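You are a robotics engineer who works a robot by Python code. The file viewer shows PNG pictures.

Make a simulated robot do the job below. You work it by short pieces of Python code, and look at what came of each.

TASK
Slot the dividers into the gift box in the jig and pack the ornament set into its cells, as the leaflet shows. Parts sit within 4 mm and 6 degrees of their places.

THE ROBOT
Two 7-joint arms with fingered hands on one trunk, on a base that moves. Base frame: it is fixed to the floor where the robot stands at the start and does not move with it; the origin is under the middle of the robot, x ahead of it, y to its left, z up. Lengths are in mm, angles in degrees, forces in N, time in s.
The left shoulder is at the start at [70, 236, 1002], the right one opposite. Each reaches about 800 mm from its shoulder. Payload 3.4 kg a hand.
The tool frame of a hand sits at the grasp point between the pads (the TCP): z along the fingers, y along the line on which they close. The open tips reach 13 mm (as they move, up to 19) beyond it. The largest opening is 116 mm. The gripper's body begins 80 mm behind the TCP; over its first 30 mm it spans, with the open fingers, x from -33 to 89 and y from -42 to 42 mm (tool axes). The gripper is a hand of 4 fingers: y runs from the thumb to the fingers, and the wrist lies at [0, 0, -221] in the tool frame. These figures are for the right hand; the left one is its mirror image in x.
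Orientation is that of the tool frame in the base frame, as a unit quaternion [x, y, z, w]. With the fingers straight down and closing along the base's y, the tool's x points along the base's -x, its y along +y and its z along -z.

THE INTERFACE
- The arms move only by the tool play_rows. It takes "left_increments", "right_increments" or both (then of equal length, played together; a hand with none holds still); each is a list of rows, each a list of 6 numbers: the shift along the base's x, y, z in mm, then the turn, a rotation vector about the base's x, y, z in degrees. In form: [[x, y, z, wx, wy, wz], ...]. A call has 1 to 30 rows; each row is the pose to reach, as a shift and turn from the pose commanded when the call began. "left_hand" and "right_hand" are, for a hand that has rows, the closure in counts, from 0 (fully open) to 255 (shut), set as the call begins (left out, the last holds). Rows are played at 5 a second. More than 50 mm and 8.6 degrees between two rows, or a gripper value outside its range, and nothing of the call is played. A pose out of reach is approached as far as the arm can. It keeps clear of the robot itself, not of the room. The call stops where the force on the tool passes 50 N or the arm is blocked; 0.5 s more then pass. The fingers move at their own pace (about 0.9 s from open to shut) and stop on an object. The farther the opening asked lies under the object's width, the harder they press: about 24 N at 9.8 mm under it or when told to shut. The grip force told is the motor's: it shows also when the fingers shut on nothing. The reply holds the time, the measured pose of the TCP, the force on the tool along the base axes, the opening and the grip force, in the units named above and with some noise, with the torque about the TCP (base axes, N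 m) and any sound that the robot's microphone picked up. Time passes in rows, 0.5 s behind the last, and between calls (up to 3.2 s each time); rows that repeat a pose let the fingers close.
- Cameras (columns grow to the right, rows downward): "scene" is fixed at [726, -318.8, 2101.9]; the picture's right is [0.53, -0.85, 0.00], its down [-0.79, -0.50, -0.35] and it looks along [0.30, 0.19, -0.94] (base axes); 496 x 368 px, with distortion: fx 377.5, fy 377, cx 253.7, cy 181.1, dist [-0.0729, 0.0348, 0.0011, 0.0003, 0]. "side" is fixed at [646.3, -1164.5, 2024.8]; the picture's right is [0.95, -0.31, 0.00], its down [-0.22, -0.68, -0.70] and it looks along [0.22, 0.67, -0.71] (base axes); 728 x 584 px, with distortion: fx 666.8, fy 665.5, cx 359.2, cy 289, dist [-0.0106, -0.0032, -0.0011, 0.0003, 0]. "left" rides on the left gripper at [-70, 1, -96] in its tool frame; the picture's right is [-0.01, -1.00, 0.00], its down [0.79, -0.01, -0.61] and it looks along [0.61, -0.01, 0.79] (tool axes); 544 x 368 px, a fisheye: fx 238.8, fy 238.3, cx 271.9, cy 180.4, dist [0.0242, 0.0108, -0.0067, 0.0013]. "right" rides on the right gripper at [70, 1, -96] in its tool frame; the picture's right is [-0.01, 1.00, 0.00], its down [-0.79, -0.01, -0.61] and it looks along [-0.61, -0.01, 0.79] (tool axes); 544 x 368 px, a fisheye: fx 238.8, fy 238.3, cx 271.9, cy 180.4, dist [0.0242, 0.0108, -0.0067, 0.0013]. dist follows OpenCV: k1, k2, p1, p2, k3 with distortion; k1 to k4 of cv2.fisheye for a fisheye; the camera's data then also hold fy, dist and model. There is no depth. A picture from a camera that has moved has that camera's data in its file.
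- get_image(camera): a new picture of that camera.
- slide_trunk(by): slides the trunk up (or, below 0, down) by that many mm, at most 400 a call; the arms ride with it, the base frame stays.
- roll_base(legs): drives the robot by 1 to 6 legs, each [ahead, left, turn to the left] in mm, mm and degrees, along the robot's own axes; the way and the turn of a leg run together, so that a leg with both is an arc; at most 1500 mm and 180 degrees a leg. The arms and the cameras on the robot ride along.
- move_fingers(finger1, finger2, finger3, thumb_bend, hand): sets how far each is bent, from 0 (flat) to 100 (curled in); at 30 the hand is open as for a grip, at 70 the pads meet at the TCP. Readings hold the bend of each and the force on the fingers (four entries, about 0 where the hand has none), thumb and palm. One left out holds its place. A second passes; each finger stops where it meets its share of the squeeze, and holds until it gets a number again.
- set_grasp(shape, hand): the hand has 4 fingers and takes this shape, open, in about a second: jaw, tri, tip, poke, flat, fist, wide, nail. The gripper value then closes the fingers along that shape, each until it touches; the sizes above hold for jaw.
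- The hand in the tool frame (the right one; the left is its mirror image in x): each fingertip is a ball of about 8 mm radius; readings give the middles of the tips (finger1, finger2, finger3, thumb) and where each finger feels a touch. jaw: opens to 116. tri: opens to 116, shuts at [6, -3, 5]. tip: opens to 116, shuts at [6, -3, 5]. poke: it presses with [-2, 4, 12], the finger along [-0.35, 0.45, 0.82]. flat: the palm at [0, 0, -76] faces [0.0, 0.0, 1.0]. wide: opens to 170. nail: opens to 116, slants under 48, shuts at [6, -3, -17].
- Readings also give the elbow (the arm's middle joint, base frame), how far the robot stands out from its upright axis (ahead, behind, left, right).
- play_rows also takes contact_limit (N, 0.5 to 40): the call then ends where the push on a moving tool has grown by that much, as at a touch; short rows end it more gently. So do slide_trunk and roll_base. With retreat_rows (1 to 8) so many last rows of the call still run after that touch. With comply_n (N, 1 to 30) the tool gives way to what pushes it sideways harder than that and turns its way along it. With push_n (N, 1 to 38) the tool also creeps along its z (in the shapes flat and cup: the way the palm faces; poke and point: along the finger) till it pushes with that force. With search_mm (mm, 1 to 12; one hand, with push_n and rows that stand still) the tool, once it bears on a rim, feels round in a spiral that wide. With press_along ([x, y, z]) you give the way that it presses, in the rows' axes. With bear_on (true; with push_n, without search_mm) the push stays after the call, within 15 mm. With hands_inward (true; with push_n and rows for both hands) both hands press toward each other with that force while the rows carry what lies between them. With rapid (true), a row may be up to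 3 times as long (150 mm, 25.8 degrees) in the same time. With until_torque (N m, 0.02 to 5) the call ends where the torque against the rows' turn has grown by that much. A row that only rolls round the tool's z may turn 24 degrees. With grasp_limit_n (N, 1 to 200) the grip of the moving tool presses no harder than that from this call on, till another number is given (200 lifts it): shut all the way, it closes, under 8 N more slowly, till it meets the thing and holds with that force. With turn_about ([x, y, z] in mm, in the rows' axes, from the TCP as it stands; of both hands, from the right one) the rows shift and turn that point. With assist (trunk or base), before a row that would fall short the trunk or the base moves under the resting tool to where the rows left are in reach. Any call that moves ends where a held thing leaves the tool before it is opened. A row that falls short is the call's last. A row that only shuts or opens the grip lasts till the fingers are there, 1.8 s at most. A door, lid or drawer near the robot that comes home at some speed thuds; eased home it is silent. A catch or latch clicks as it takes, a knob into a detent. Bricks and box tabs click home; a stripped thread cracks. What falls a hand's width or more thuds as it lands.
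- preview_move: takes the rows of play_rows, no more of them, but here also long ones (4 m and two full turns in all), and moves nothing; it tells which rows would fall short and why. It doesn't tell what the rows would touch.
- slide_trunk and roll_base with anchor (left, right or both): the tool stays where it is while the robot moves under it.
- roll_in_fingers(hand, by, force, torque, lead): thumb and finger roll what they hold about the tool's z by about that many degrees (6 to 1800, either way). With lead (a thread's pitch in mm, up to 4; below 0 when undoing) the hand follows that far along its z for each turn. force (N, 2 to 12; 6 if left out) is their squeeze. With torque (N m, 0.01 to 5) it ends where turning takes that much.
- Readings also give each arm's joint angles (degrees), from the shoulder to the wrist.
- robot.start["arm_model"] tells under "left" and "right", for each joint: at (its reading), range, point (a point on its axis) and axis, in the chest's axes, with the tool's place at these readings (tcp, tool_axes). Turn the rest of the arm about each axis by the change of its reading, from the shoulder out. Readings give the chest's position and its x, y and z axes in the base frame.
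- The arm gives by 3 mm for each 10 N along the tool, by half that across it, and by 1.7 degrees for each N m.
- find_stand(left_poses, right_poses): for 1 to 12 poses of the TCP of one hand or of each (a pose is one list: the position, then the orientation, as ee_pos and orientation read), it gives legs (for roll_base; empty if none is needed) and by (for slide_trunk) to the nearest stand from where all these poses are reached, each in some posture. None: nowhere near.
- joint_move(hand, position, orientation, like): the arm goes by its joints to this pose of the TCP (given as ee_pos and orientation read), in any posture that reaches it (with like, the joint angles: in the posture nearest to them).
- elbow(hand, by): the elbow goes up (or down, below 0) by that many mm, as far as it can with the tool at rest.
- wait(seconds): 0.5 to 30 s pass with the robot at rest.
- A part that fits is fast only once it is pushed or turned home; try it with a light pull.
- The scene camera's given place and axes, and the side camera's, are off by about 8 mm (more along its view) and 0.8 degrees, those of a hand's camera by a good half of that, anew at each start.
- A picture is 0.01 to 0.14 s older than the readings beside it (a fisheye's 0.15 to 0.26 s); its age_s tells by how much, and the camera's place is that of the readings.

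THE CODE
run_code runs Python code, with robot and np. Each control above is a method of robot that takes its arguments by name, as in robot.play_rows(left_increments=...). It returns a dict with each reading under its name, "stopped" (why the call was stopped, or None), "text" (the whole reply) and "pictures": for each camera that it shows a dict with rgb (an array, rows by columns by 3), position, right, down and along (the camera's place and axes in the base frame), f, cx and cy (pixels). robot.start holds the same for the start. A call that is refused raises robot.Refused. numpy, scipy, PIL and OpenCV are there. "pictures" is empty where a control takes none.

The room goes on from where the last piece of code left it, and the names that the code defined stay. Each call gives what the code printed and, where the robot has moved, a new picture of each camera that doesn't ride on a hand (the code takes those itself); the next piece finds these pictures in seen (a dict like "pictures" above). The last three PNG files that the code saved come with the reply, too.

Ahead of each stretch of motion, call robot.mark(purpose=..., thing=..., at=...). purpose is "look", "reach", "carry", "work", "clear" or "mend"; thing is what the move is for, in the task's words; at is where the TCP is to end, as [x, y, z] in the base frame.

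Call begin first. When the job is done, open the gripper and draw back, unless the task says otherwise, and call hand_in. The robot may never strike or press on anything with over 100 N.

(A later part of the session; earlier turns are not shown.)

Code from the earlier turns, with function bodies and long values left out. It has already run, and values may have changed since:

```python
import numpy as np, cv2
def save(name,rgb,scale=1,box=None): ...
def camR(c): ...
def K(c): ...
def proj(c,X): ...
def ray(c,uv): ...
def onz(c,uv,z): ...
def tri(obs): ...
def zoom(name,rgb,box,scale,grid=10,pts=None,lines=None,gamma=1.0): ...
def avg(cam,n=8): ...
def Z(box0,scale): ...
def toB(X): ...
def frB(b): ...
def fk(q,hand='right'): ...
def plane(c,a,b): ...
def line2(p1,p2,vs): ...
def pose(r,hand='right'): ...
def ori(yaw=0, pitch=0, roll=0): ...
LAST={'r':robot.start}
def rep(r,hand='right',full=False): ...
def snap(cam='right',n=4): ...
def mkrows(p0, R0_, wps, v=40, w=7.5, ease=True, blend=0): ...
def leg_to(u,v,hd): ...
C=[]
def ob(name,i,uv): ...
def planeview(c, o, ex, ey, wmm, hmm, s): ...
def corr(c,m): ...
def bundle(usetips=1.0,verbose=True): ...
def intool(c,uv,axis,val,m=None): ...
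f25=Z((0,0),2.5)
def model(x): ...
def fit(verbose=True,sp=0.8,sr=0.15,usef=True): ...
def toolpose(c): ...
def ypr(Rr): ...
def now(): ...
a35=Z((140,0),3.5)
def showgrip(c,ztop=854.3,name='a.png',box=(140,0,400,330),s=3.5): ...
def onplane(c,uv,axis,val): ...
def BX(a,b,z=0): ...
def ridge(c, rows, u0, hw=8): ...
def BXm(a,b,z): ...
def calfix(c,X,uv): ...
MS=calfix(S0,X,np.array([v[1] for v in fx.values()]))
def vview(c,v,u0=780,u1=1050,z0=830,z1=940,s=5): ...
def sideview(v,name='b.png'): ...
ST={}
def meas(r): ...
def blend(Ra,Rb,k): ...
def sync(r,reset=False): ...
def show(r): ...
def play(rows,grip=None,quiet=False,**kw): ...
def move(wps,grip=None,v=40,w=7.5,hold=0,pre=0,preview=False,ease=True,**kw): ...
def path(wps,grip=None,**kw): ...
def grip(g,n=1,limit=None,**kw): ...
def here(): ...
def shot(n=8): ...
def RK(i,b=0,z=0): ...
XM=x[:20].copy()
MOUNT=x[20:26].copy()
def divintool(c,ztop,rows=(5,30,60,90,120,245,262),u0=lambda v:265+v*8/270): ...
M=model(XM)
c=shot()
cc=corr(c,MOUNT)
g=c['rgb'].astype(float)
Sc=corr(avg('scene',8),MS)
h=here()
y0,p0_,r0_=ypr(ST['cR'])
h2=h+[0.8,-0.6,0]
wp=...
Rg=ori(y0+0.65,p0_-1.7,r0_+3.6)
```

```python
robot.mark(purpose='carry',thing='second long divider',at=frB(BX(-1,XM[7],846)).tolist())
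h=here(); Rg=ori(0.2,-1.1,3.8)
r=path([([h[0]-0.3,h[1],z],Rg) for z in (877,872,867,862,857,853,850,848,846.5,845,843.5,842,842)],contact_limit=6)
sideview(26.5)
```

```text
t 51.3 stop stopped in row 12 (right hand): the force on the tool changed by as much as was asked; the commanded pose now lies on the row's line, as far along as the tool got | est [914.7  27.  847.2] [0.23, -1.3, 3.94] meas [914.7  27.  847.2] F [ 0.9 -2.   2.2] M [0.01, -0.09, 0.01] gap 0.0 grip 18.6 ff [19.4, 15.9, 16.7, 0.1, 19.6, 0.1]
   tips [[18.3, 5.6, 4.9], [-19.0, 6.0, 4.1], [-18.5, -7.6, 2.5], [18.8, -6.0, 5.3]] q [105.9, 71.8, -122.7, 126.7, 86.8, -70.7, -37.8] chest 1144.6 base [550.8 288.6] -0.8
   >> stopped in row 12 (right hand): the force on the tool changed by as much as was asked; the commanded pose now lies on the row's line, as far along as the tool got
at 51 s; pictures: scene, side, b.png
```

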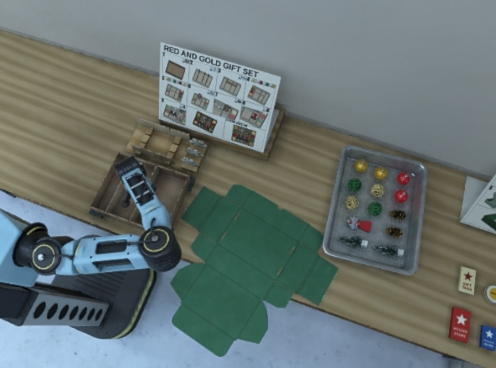

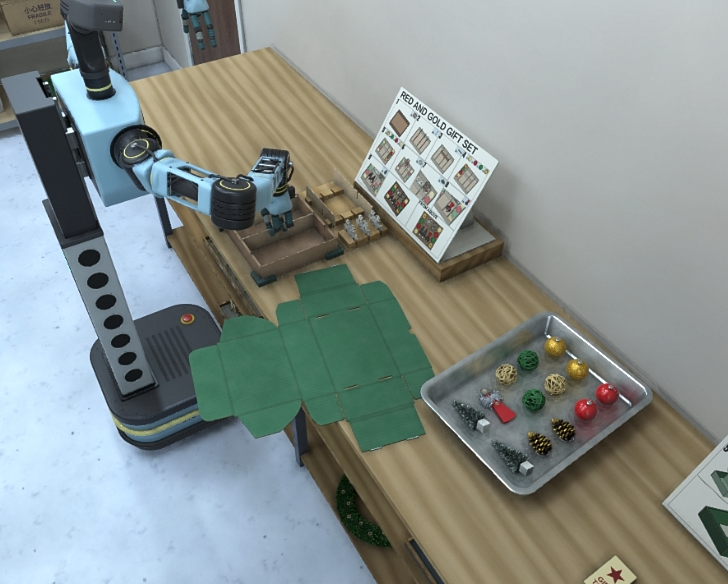

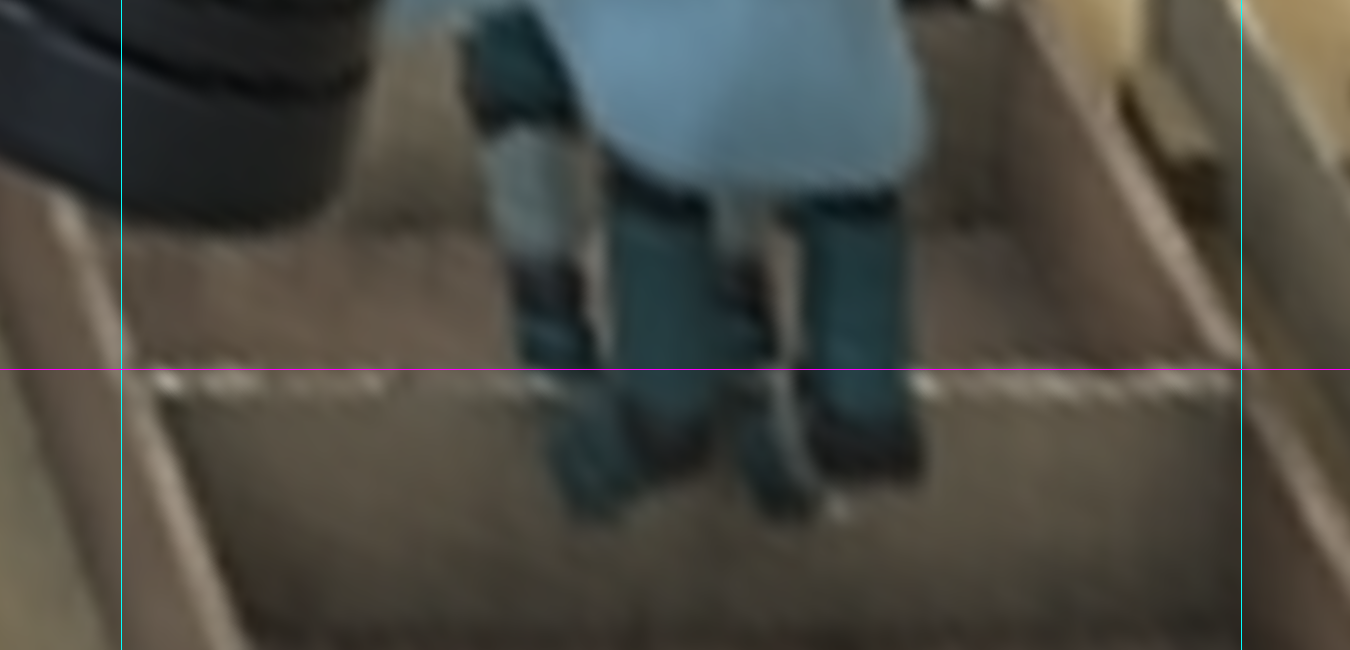

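```python
cc_=Z((165,200),6.5)
def T(*o):
    X,e=tri([(corr(C[i],MOUNT),np.array(uv)) for i,uv in o]); print(toB(X),[list(x) for x in e]); return toB(X)
T((2,f25(1045,267)),(9,a35(840,437)),(10,a35(890,527)),(0,cc_(948,665)))
T((2,f25(1024,260)),(9,a35(808,427)),(10,a35(838,522)))
T((2,f25(980,224)),(9,a35(722,345)),(10,a35(757,394)))
zoom('a.png',C[9]['rgb'],(290,70,480,368),3.6,gamma=0.7)
zoom('b.png',C[10]['rgb'],(290,70,480,368),3.6,gamma=0.7)
```

```text
[1205.   101.3  859.1] [[np.float64(-1.1), np.float64(-2.4)], [np.float64(1.2), np.float64(2.9)], [np.float64(0.6), np.float64(0.6)], [np.float64(0.0), np.float64(-0.1)]]
[1199.   101.8  857.6] [[np.float64(-0.8), np.float64(-1.8)], [np.float64(-1.1), np.float64(3.3)], [np.float64(2.6), np.float64(-0.9)]]
[1192.3  107.8  837.9] [[np.float64(-2.0), np.float64(-5.0)], [np.float64(2.0), np.float64(2.4)], [np.float64(0.8), np.float64(4.7)]]
at 51 s; pictures: a.png, b.png
```

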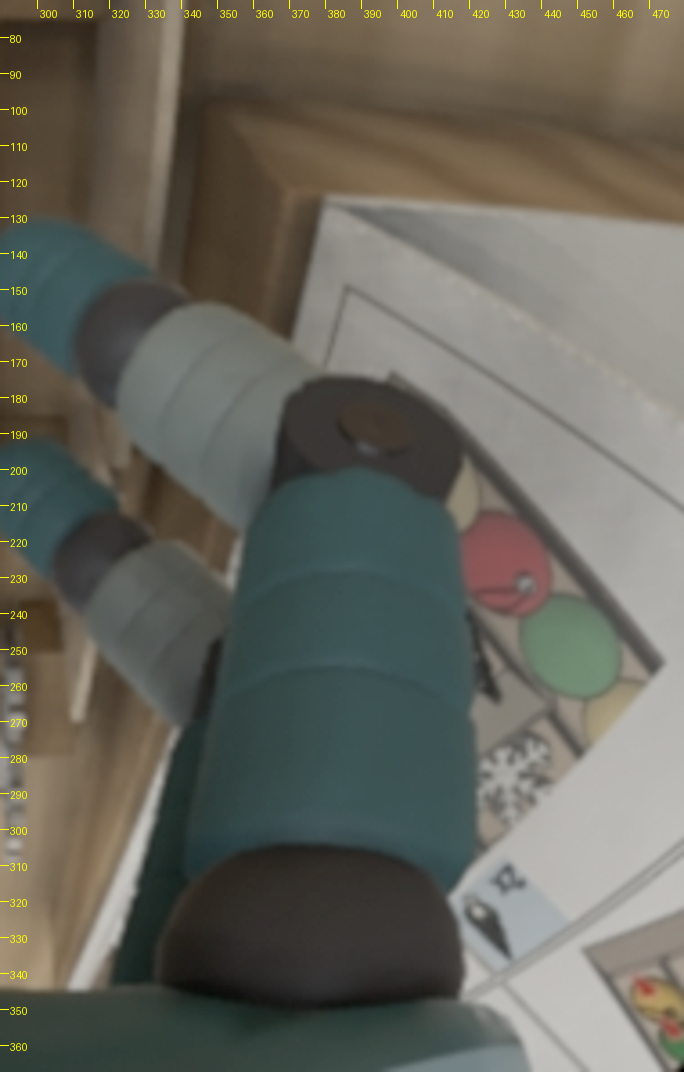

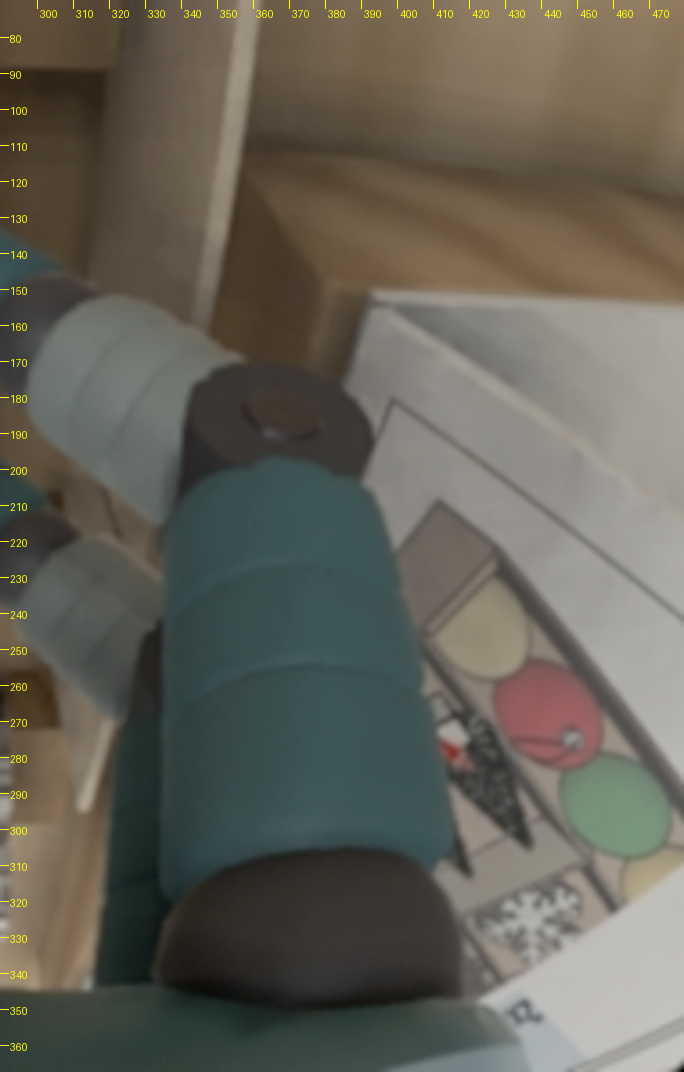

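```python
robot.mark(purpose='clear',thing='second long divider',at=frB([915,27,885]).tolist())
h=here()
r=move([(h+[0,0,12],None),(h+[0,0,36],None)],grip=208,pre=2,v=25,ease=False)
robot.mark(purpose='reach',thing='third long divider',at=frB(RK(4,64,849)).tolist())
Rk=ori(-90.4)
wp=[(RK(4,66,895)+[-25,0,0],ori(-80)),(RK(4,64,872)+[0.5,0,0],Rk)]
move(wp,preview=True,w=8.3)
r=move(wp,grip=214,w=8.3)
```

```text
t 53.4 stop None | est [914.3  28.4 881. ] [0.26, -1.37, 3.92] meas [914.3  28.7 880.5] F [ 0.7 -0.6  0. ] M [-0.02, 0.03, 0.01] gap 21.1 grip 0.1 ff [0.0, 0.0, 0.0, 0.0, 0.0, 0.0]
   tips [[18.5, 18.5, 5.4], [-19.5, 18.8, 4.3], [-18.7, -18.2, 5.6], [19.0, -18.5, 4.4]] q [109.1, 73.4, -119.3, 128.2, 91.0, -75.8, -38.3] chest 1144.6 base [550.8 288.6] -0.8
13 every row is in reach
right fingertips at the last pose, as now bent (base frame): [[1134.0, 431.0, 868.0], [1143.0, 394.0, 869.0], [1106.0, 386.0, 868.0], [1097.0, 423.0, 868.0]]
t 56.6 stop None | est [1183.8  141.1  873.1] [-90.14, -0.15, 0.19] meas [1184.1  141.6  873.6] F [ 0.9  0.6 -0.3] M [-0.04, -0.01, 0.02] gap 19.1 grip 0.0 ff [0.0, 0.1, 0.0, 0.0, 0.0, 0.0]
   tips [[19.4, 17.4, 4.9], [-18.4, 15.7, 5.0], [-18.6, -16.2, 4.8], [18.6, -17.0, 3.4]] q [90.3, 4.4, -109.9, 28.7, 107.9, -80.8, 22.0] chest 1143.9 base [550.8 288.6] -0.8
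at 57 s; pictures: scene, side
```

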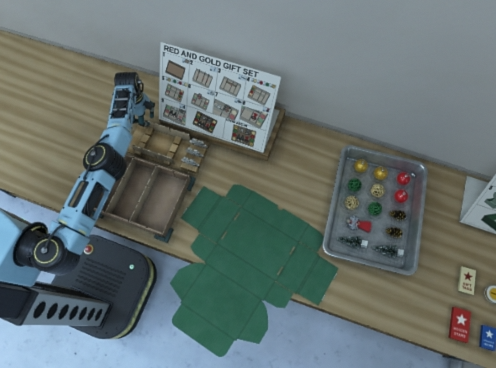

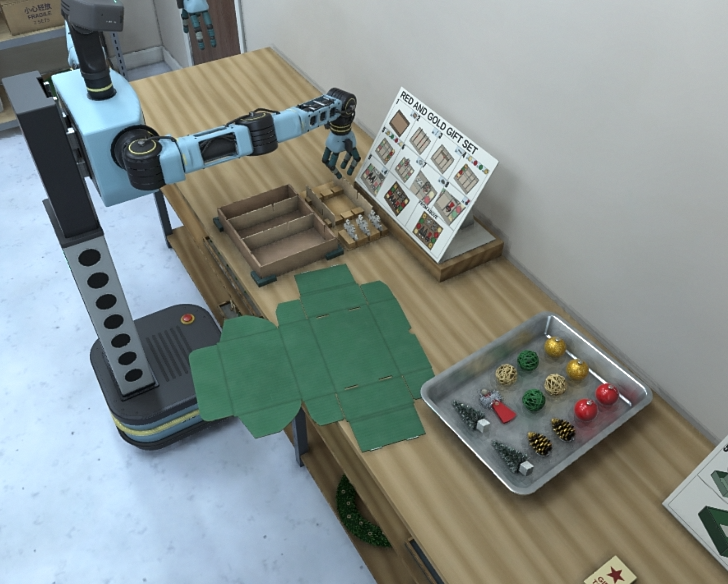

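```python
c=shot(); showgrip(c,855.1,'a.png',box=(140,0,460,368),s=3)
y,dy=divintool(c,XM[14],u0=lambda v:265+v*6/290,rows=(90,120,150,175,200,225,270,285))
```

```text
shot 14
y at TCP -0.55  yaw -0.04 [-0.39, -0.49, -0.39, -0.85, -0.69, -0.62, -0.52, -0.65]
at 57 s; pictures: a.png
```

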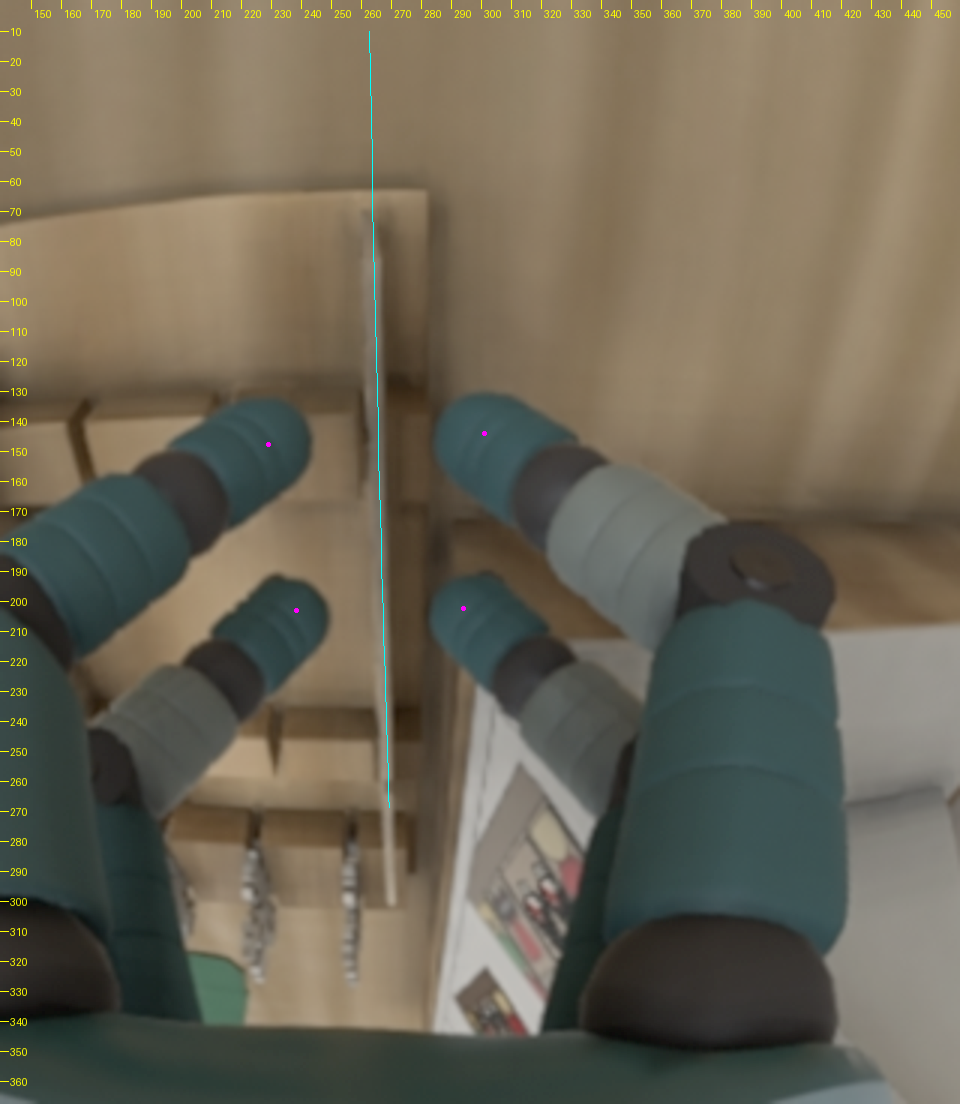

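```python
print('stand edge',toB(onz(corr(c,MOUNT),[[330,212],[430,210]],858)))
h=here()+[-0.4,0,0]; Rk=ST['cR']
r=path([([h[0],h[1],z],Rk) for z in (867,862,857,852,848.5)],contact_limit=4)
if r['stopped'] is None: r=grip(255,2,limit=24)
print(r['right_touch'])
```

```text
stand edge [[1225.1  104.3  858. ]
 [1306.2  101.8  858. ]]
t 58.8 stop None | est [1182.7  140.4  849.3] [-90.01, -0.11, 0.09] meas [1182.4  140.4  849.7] F [-0.   0.4  1.1] M [0.03, -0.07, -0.01] gap 19.1 grip 0.0 ff [0.0, 0.0, 0.0, 0.0, 0.0, 0.1]
   tips [[19.4, 17.4, 4.9], [-18.4, 15.7, 5.0], [-18.6, -16.2, 4.8], [18.6, -17.0, 3.4]] q [87.7, 4.3, -109.7, 28.2, 106.7, -78.6, 21.8] chest 1143.9 base [550.8 288.6] -0.8
t 60.4 stop None | est [1182.5  140.3  849.6] [-89.98, -0.13, 0.06] meas [1182.3  140.2  849.9] F [-1.2 -0.6  0.6] M [-0.04, -0.0, 0.0] gap 0.3 grip 24.5 ff [22.1, 21.8, 22.0, 0.1, 22.0, 0.0]
   tips [[18.5, 6.0, 4.3], [-18.8, 5.2, 4.4], [-18.4, -7.2, 3.8], [18.4, -7.0, 2.9]] q [87.8, 4.2, -109.7, 28.2, 106.7, -78.7, 21.8] chest 1143.9 base [550.8 288.6] -0.8
[[18.9, 0.2, 3.6], [-19.6, -0.5, 3.1], [-18.8, -2.7, 2.8], [19.7, -2.1, 3.1]]
at 60 s; pictures: scene, side
```

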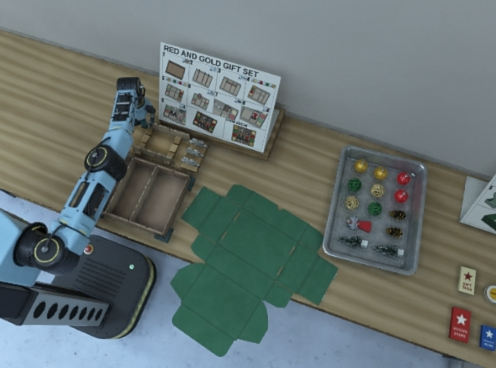

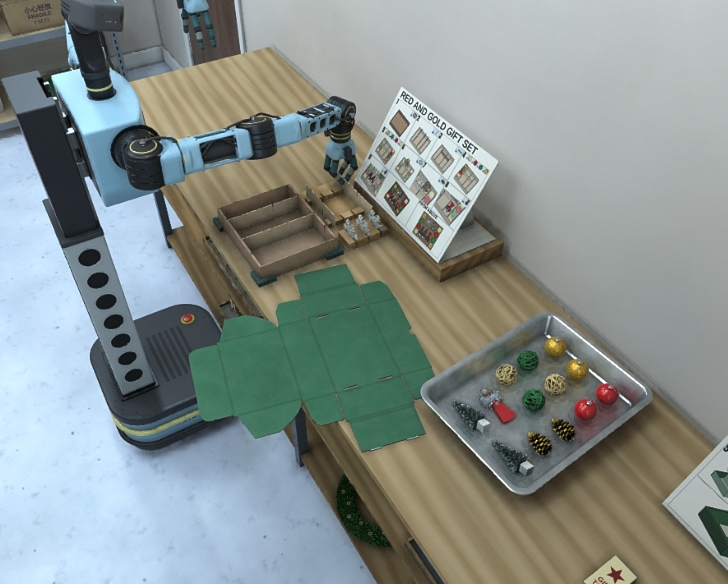

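```python
c=shot(); zoom('a.png',c['rgb'],(200,40,340,330),4,gamma=0.7)
y,dy=divintool(c,XM[14],u0=lambda v:260+v*11/290,rows=(105,120,175,245,260,295,305))
```

```text
shot 15
y at TCP -1.07  yaw 0.15 [-1.23, -1.16, -1.08, -0.9, -0.97, -0.68, -0.81]
at 60 s; pictures: a.png
```

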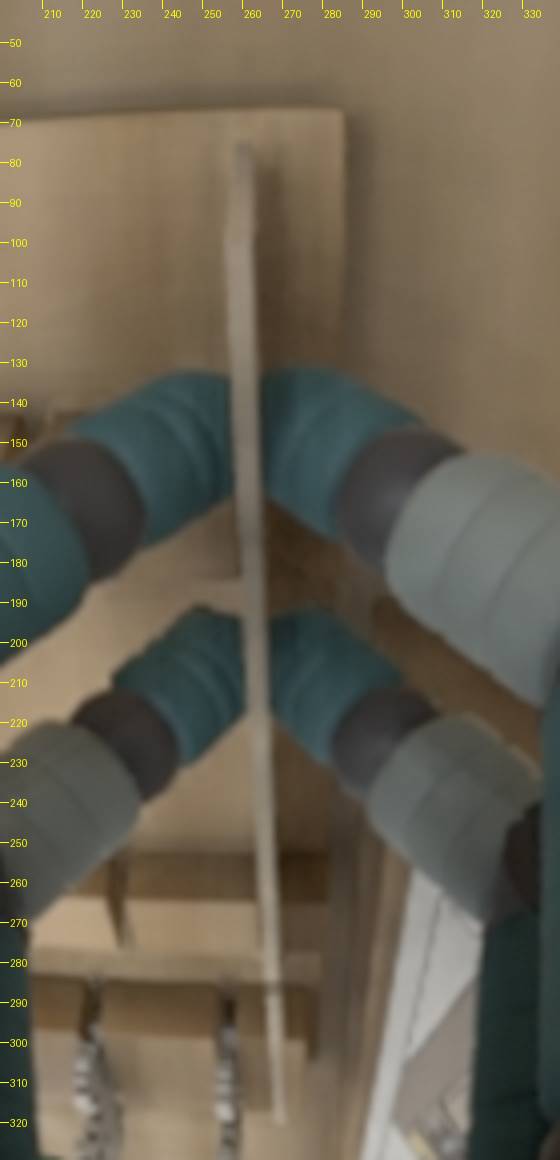

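```python
robot.mark(purpose='carry',thing='third long divider',at=frB(BX(-64,XM[8],847)).tolist())
h=here(); tg=BX(-64.5,XM[8]+1.0,910)
wp=[(h+[0,0,25],None),([h[0]-4,h[1],938],None),([tg[0]+45,tg[1]+24,936],ori(-12)),(tg,ori(-0.3,0,0))]
move(wp,preview=True,v=34,w=8)
r=move(wp,v=34,w=8)
```

```text
16 every row is in reach
right fingertips at the last pose, as now bent (base frame): [[819.0, 158.0, 906.0], [856.0, 167.0, 906.0], [858.0, 155.0, 906.0], [821.0, 147.0, 907.0]]
t 64.9 stop None | est [852.2 -38.4 911.9] [-0.62, 0.01, -0.1] meas [852.6 -38.1 912.7] F [ 0.6 -0.2  0. ] M [0.01, -0.04, -0.03] gap 0.4 grip 24.4 ff [22.2, 21.8, 21.9, 0.0, 22.2, 0.1]
   tips [[18.5, 6.0, 4.3], [-19.7, 5.2, 4.5], [-18.4, -7.2, 3.8], [18.4, -7.0, 2.9]] q [115.2, 97.6, -116.8, 140.8, 86.3, -91.4, -46.2] chest 1145.1 base [550.8 288.6] -0.8
at 65 s; pictures: scene, side
```

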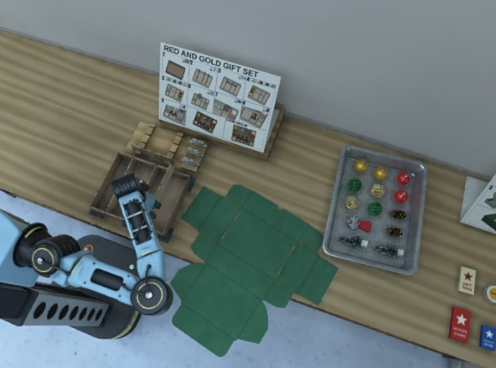

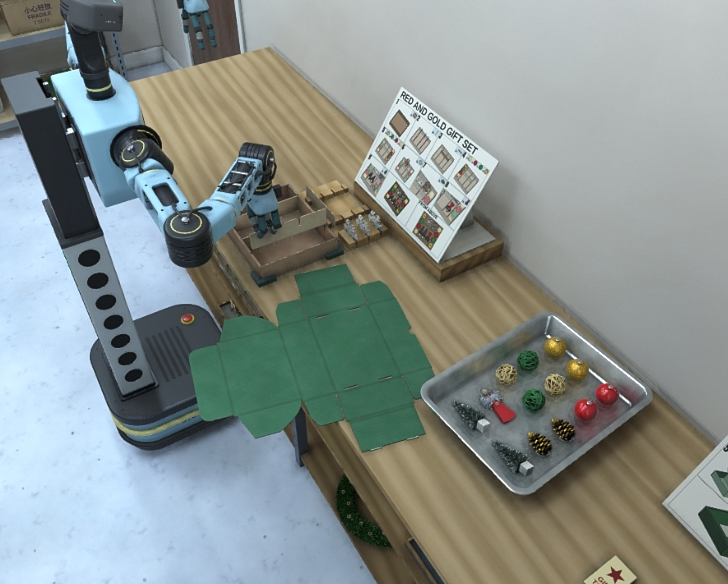

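```python
c=shot(); sideview(-40); cc=corr(c,MOUNT); M=model(XM)
zoom('a.png',c['rgb'],(225,20,305,130),9,gamma=0.7,pts=proj(cc,frB([M[k] for k in ('N3b','N3i','N3f')])))
zoom('c.png',c['rgb'],(225,220,305,335),9,gamma=0.7,pts=proj(cc,frB([M[k] for k in ('F3b','F3i','F3f')])))
y,dy=divintool(c,c['p'][2]+5,u0=lambda v:257+v*12/320,rows=(105,120,175,245,260,295,305))
```

```text
shot 16
y at TCP -0.13  yaw 0.34 [-1.16, -1.2, -1.02, 2.27, 3.26, -0.33, -1.06]
at 65 s; pictures: b.png, a.png, c.png
```

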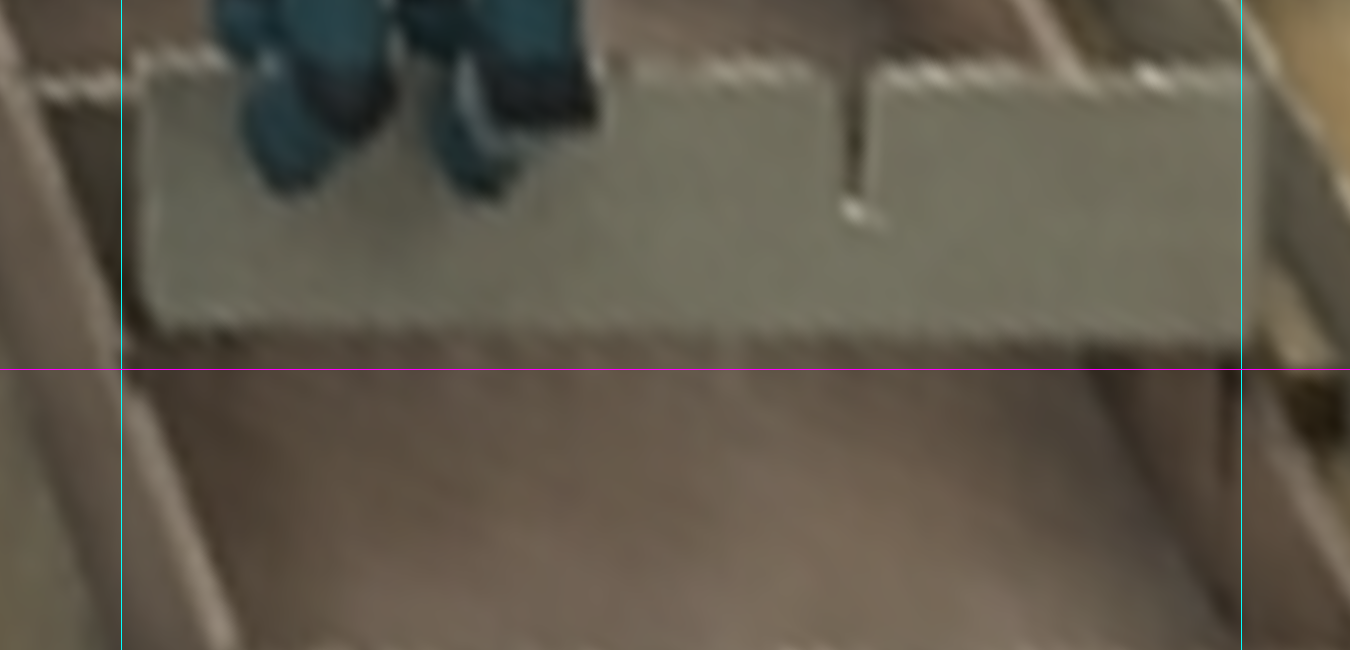

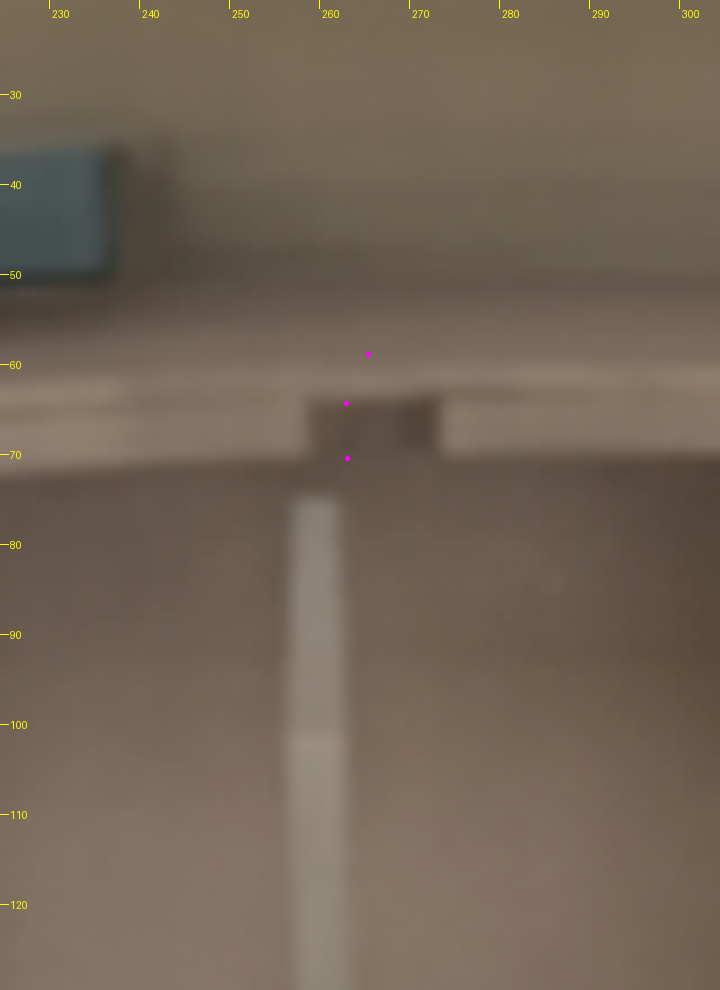

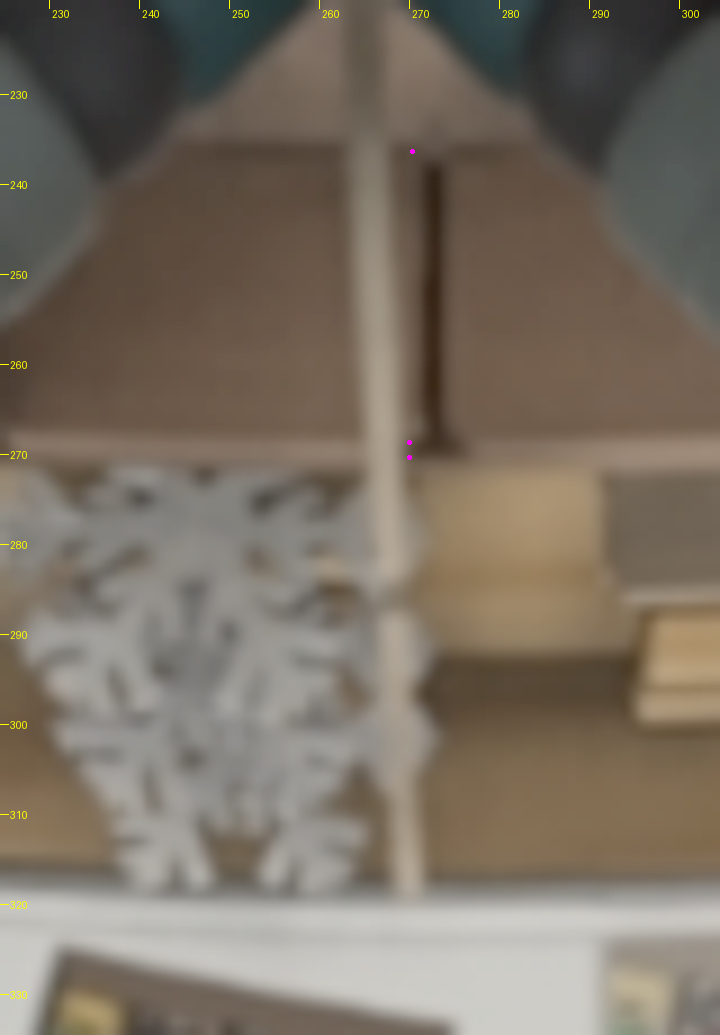

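```python
zr=c['p'][2]-856.3
print('near groove back, inner',intool(c,[[266.0,63.7],[266.2,70.2]],2,zr))
print('far groove back',intool(c,[[272.6,270.0]],2,zr))
print('near top corner',intool(c,[[259.7,101.3]],2,-4.5),intool(c,[[259.7,101.3]],2,-6))
print('near bottom corner',intool(c,[[259.5,74.7]],2,40),intool(c,[[259.5,74.7]],2,45))
print('far top',intool(c,[[269.8,319.5]],2,-4),intool(c,[[269.8,319.5]],2,-2))
```

```text
near groove back, inner [[48.8  0.  55.6]
 [44.6  0.1 55.6]]
far groove back [-175.3    2.6   55.6]
near top corner [43.9 -1.1 -4.5] [44.4 -1.  -6. ]
near bottom corner [45.1 -3.3 40. ] [44.  -3.6 45. ]
far top [-183.7   -0.5   -4. ] [-189.4   -0.6   -2. ]
at 65 s; pictures: none, as the robot has not moved
```

```python
h=here()+[-3.2,1.6,0]; y0,p0_,r0_=ypr(ST['cR']); print(h,y0,p0_,r0_)
Rg=ori(y0+0.53,p0_+0.15,r0_+2.9)
r=path([([h[0],h[1],z],Rg) for z in (907,904,902.5,901.2,900)],contact_limit=2.5)
```

```text
[848.5 -37.1 910.8] -0.43 0.0 -0.04
t 66.3 stop None | est [849.4 -38.4 900. ] [-0.05, 0.15, 2.93] meas [849.8 -39.  900. ] F [-0.1  1.4 -0.3] M [0.0, 0.0, -0.01] gap 0.5 grip 23.7 ff [21.9, 22.6, 23.0, 0.0, 21.6, 0.1]
   tips [[18.5, 6.0, 4.3], [-19.7, 5.2, 4.5], [-18.4, -7.2, 3.8], [18.4, -7.0, 2.9]] q [113.7, 100.5, -117.7, 140.4, 86.0, -88.3, -49.9] chest 1145.1 base [550.8 288.6] -0.8
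at 66 s; pictures: scene, side
```

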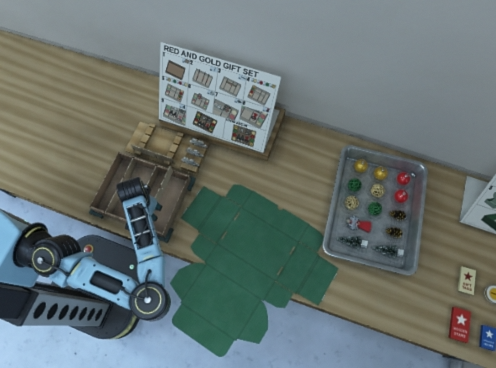

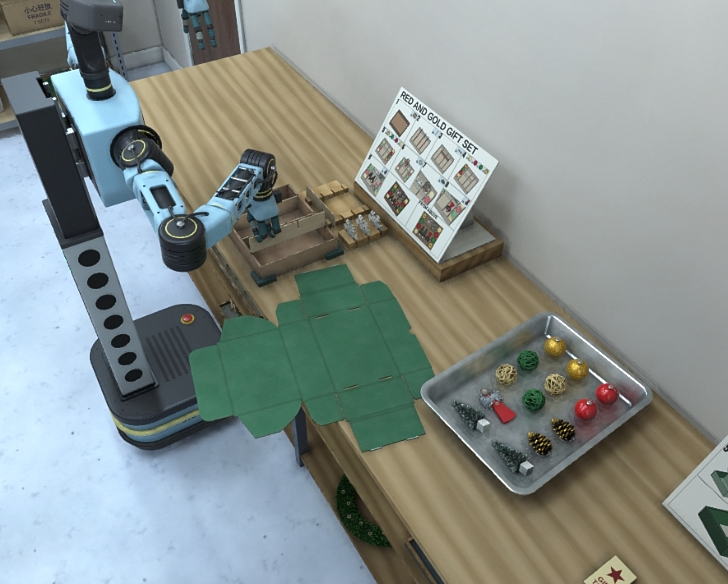

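```python
c=shot(); sideview(-38); cc=corr(c,MOUNT)
zoom('a.png',c['rgb'],(235,45,295,125),11,gamma=0.7)
zoom('c.png',c['rgb'],(240,230,300,330),10,gamma=0.7)
```

```text
shot 17
at 66 s; pictures: b.png, a.png, c.png
```

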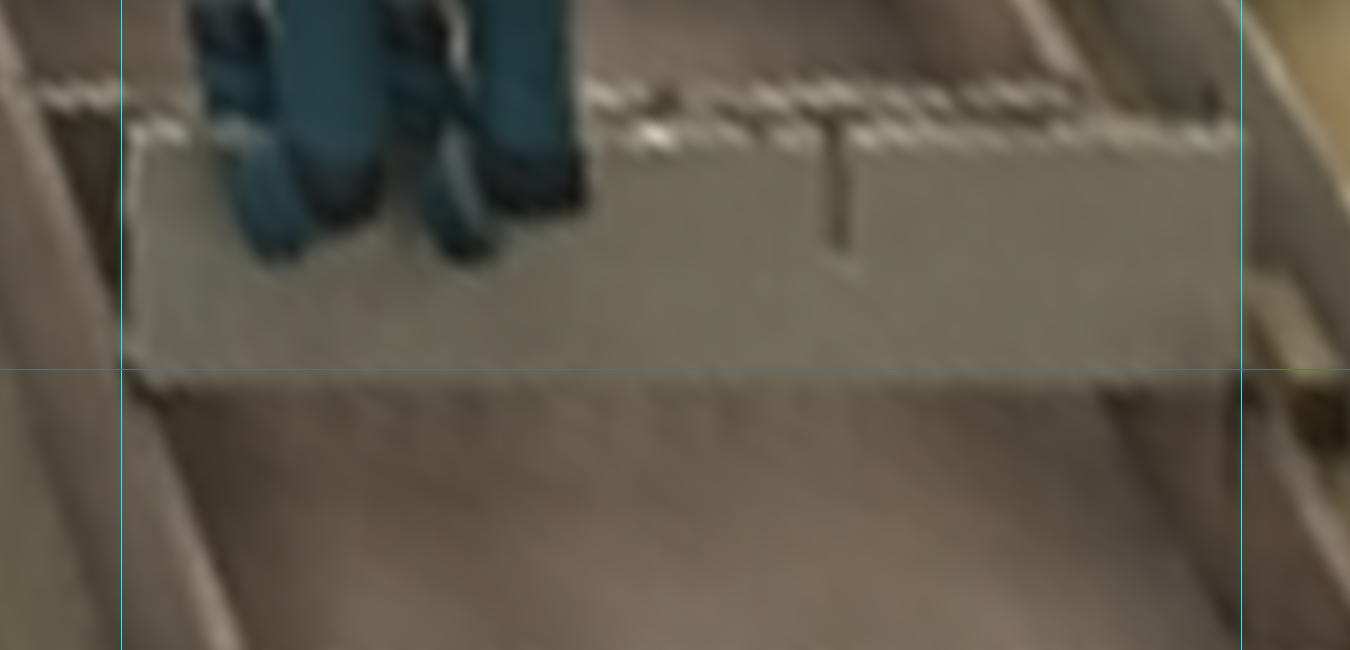

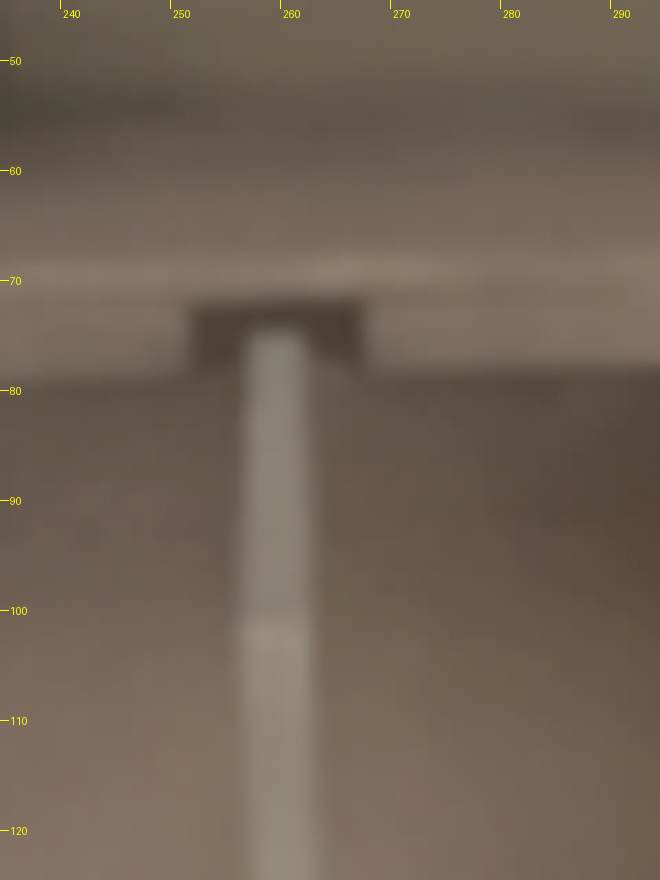

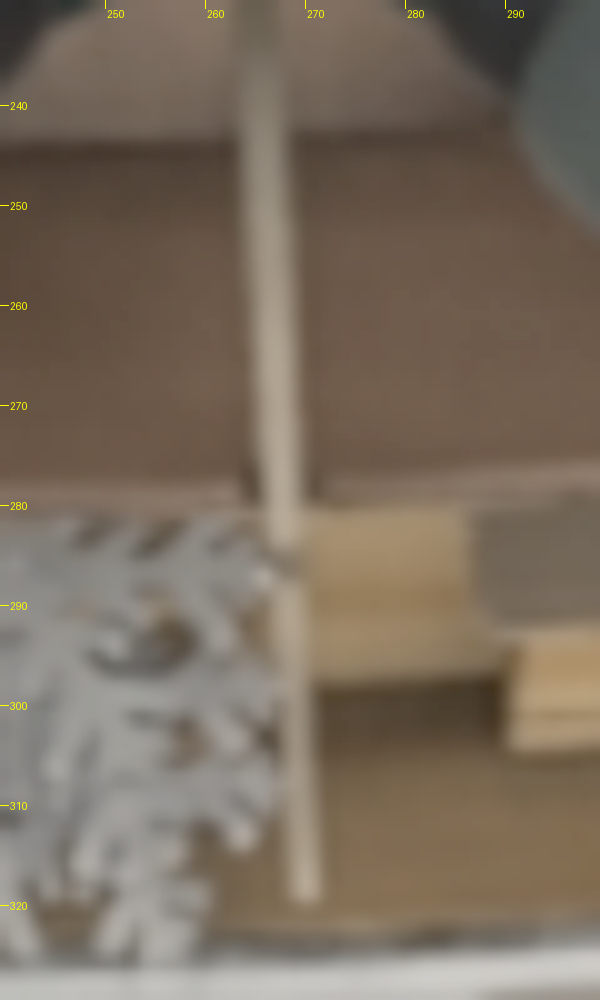

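```python
h=here()+[-0.5,0,0]; Rg=ST['cR']
r=path([([h[0],h[1],z],Rg) for z in (899,897.8,896.5,895,893.5,891.5,889,885,880,875,870,865,860,856,853)],contact_limit=2.5)
if r['stopped'] is None:
    h=here()
    r=path([([h[0],h[1],z],Rg) for z in (851,849.5,848,846.5,845,843.5,843.5)],contact_limit=5)
sideview(-38)
```

```text
t 69.8 stop None | est [848.9 -38.3 851.9] [-0.13, 0.19, 2.92] meas [849.2 -38.6 851.4] F [-0.2 -0.8 -0.7] M [-0.02, 0.01, -0.07] gap 0.4 grip 23.8 ff [22.1, 22.9, 23.9, 0.1, 21.0, 0.0]
   tips [[18.5, 6.0, 4.3], [-19.7, 5.2, 4.5], [-18.4, -7.2, 3.8], [18.4, -7.0, 2.9]] q [107.1, 98.8, -122.6, 138.7, 78.4, -79.5, -49.3] chest 1145.1 base [550.8 288.6] -0.8
t 71.6 stop stopped in row 7 (right hand): the force on the tool changed by as much as was asked; the commanded pose now lies on the row's line, as far along as the tool got | est [849.  -38.6 847.1] [-0.13, 0.28, 2.94] meas [849.  -38.6 847.1] F [ 0.  -0.4  1.8] M [0.02, -0.03, -0.04] gap 0.4 grip 24.6 ff [22.5, 23.6, 24.2, 0.1, 21.3, 0.1]
   tips [[18.5, 6.0, 4.3], [-19.7, 5.2, 4.5], [-18.4, -7.2, 3.8], [18.4, -7.0, 2.9]] q [106.2, 98.6, -123.0, 138.3, 77.6, -78.5, -49.5] chest 1145.1 base [550.8 288.6] -0.8
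   >> stopped in row 7 (right hand): the force on the tool changed by as much as was asked; the commanded pose now lies on the row's line, as far along as the tool got
at 72 s; pictures: scene, side, b.png
```

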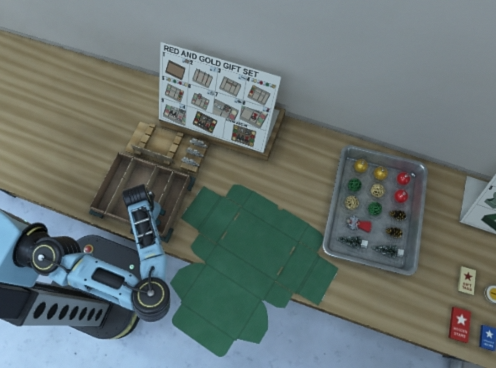

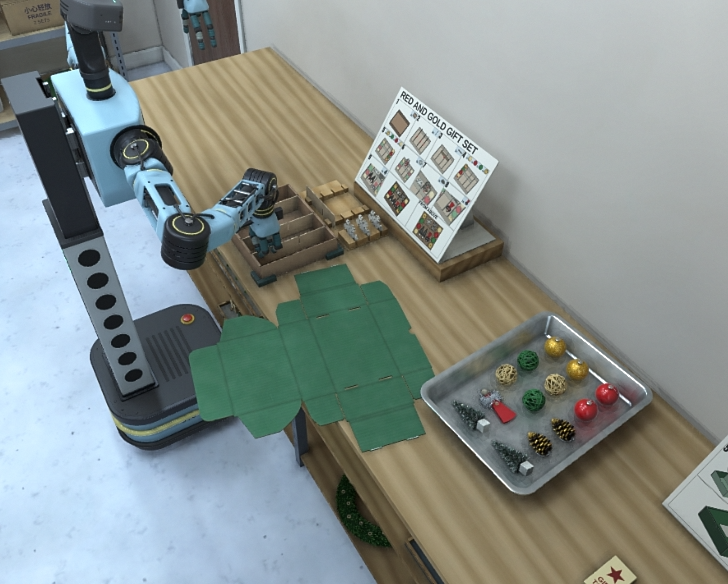

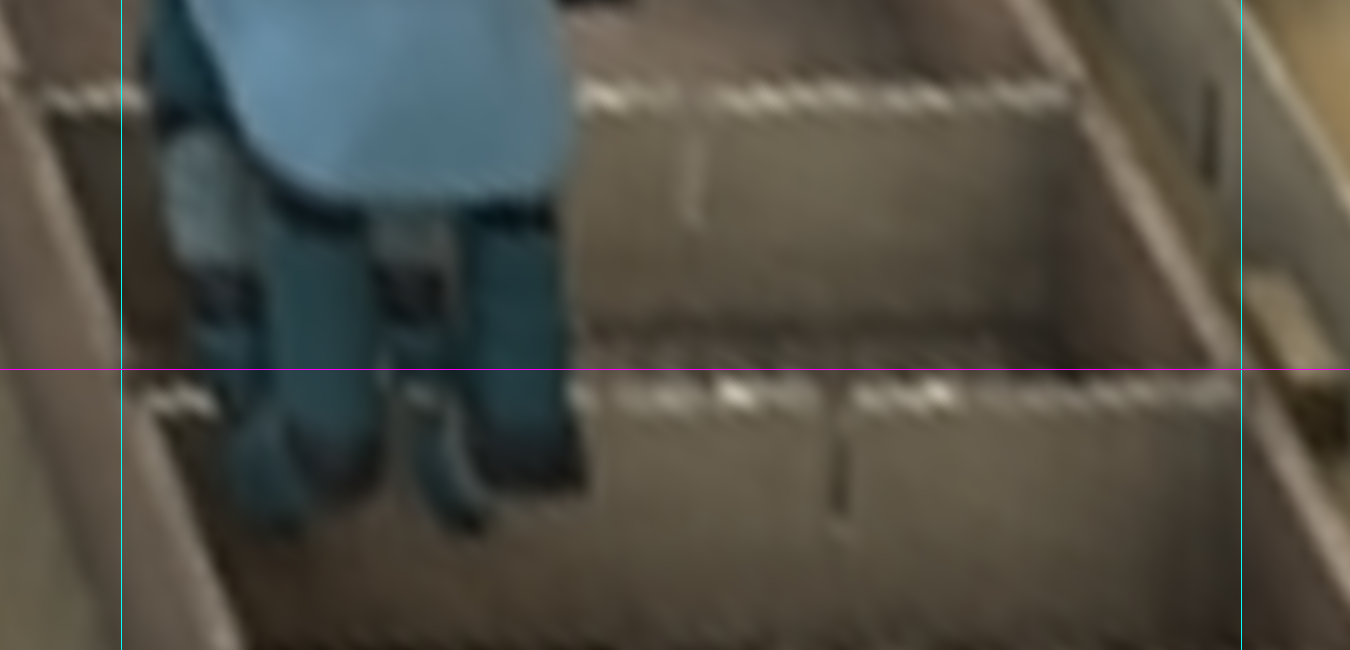

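```python
robot.mark(purpose='clear',thing='third long divider',at=frB([849,-38,885]).tolist())
h=here()
r=move([(h+[0,0,12],None),(h+[0,0,38],None)],grip=208,pre=2,v=25,ease=False)
c=shot(); save('a.png',c['rgb'],2.2)
tg=RK(1,17,870); print(tg)
robot.mark(purpose='reach',thing='cross divider',at=frB(RK(1,17,849)).tolist())
r=move([(tg+[-12,-6,22],ori(-84)),(tg,ori(-90.3))],grip=214,w=8.3)
```

```text
t 73.9 stop None | est [849.7 -38.7 884.5] [-0.09, 0.27, 2.94] meas [849.8 -38.7 884.3] F [-0.5 -0.2  0.7] M [0.01, -0.01, -0.01] gap 21.5 grip 0.1 ff [0.1, 0.1, 0.0, 0.0, 0.1, 0.0]
   tips [[18.8, 19.1, 4.9], [-18.8, 19.3, 4.6], [-19.0, -19.9, 5.7], [19.3, -19.2, 5.3]] q [108.8, 100.0, -117.0, 140.1, 83.5, -84.9, -49.8] chest 1145.1 base [550.8 288.6] -0.8
shot 18
[1073.3   93.9  870. ]
t 76.8 stop None | est [1071.7   94.9  869.8] [-90.27, -0.22, -0.16] meas [1071.    95.3  869.7] F [-0.2  0.3  0.5] M [-0.01, 0.02, 0.0] gap 20.2 grip 0.0 ff [0.0, 0.1, 0.1, 0.1, 0.0, 0.1]
   tips [[18.9, 16.6, 4.6], [-18.0, 16.8, 4.4], [-18.2, -16.8, 4.5], [18.7, -18.4, 3.8]] q [101.3, 36.7, -114.6, 87.6, 100.2, -73.1, 46.7] chest 1142.4 base [550.8 288.6] -0.8
at 77 s; pictures: scene, side, a.png
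```

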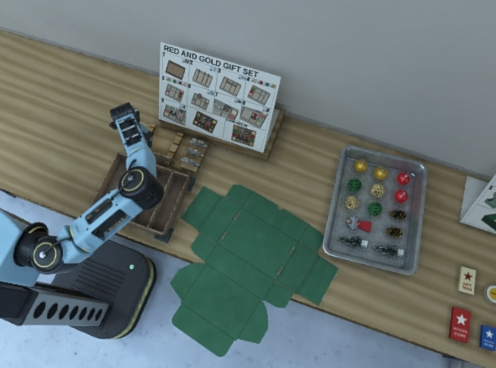

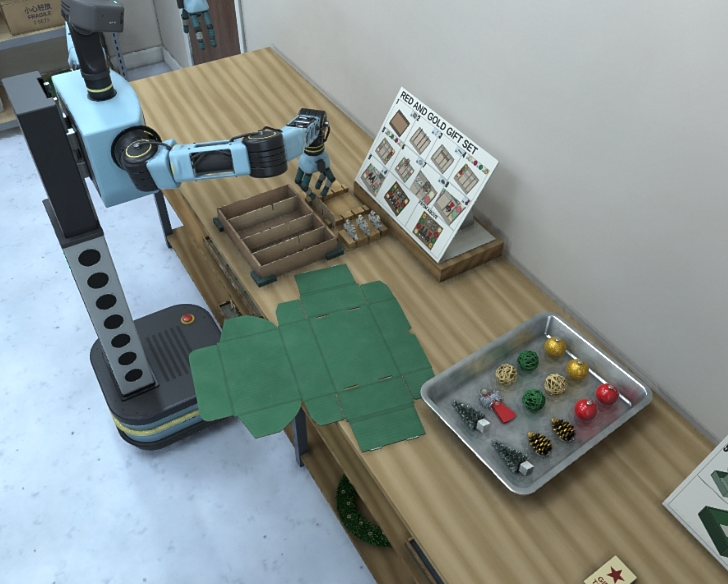

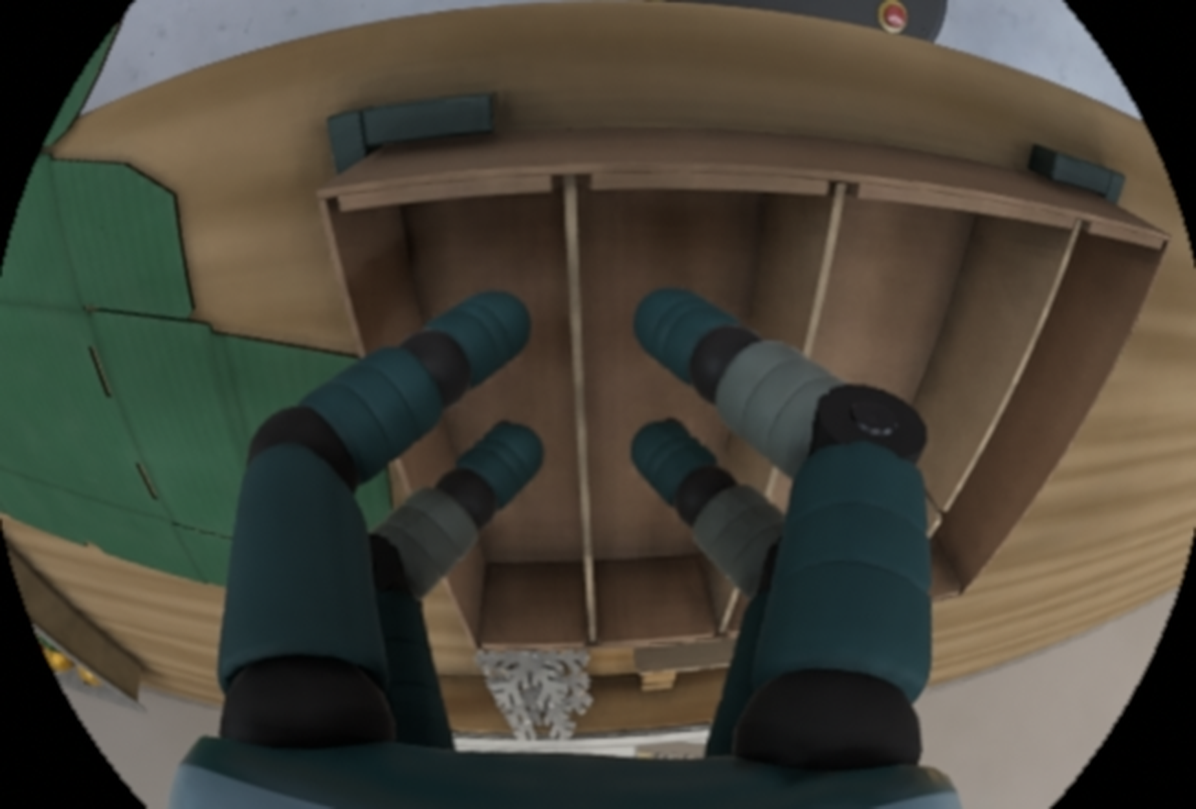

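```python
c=shot(); showgrip(c,855.1,'a.png',box=(100,0,420,340),s=3)
y,dy=divintool(c,XM[14],u0=lambda v:263+v*6/290,rows=(70,90,120,150,175,200,225,250))
```

```text
shot 19
y at TCP 1.35  yaw -0.98 [2.84, 3.27, 1.07, 0.5, 0.28, 1.31, 0.53, 0.62]
at 77 s; pictures: a.png
```

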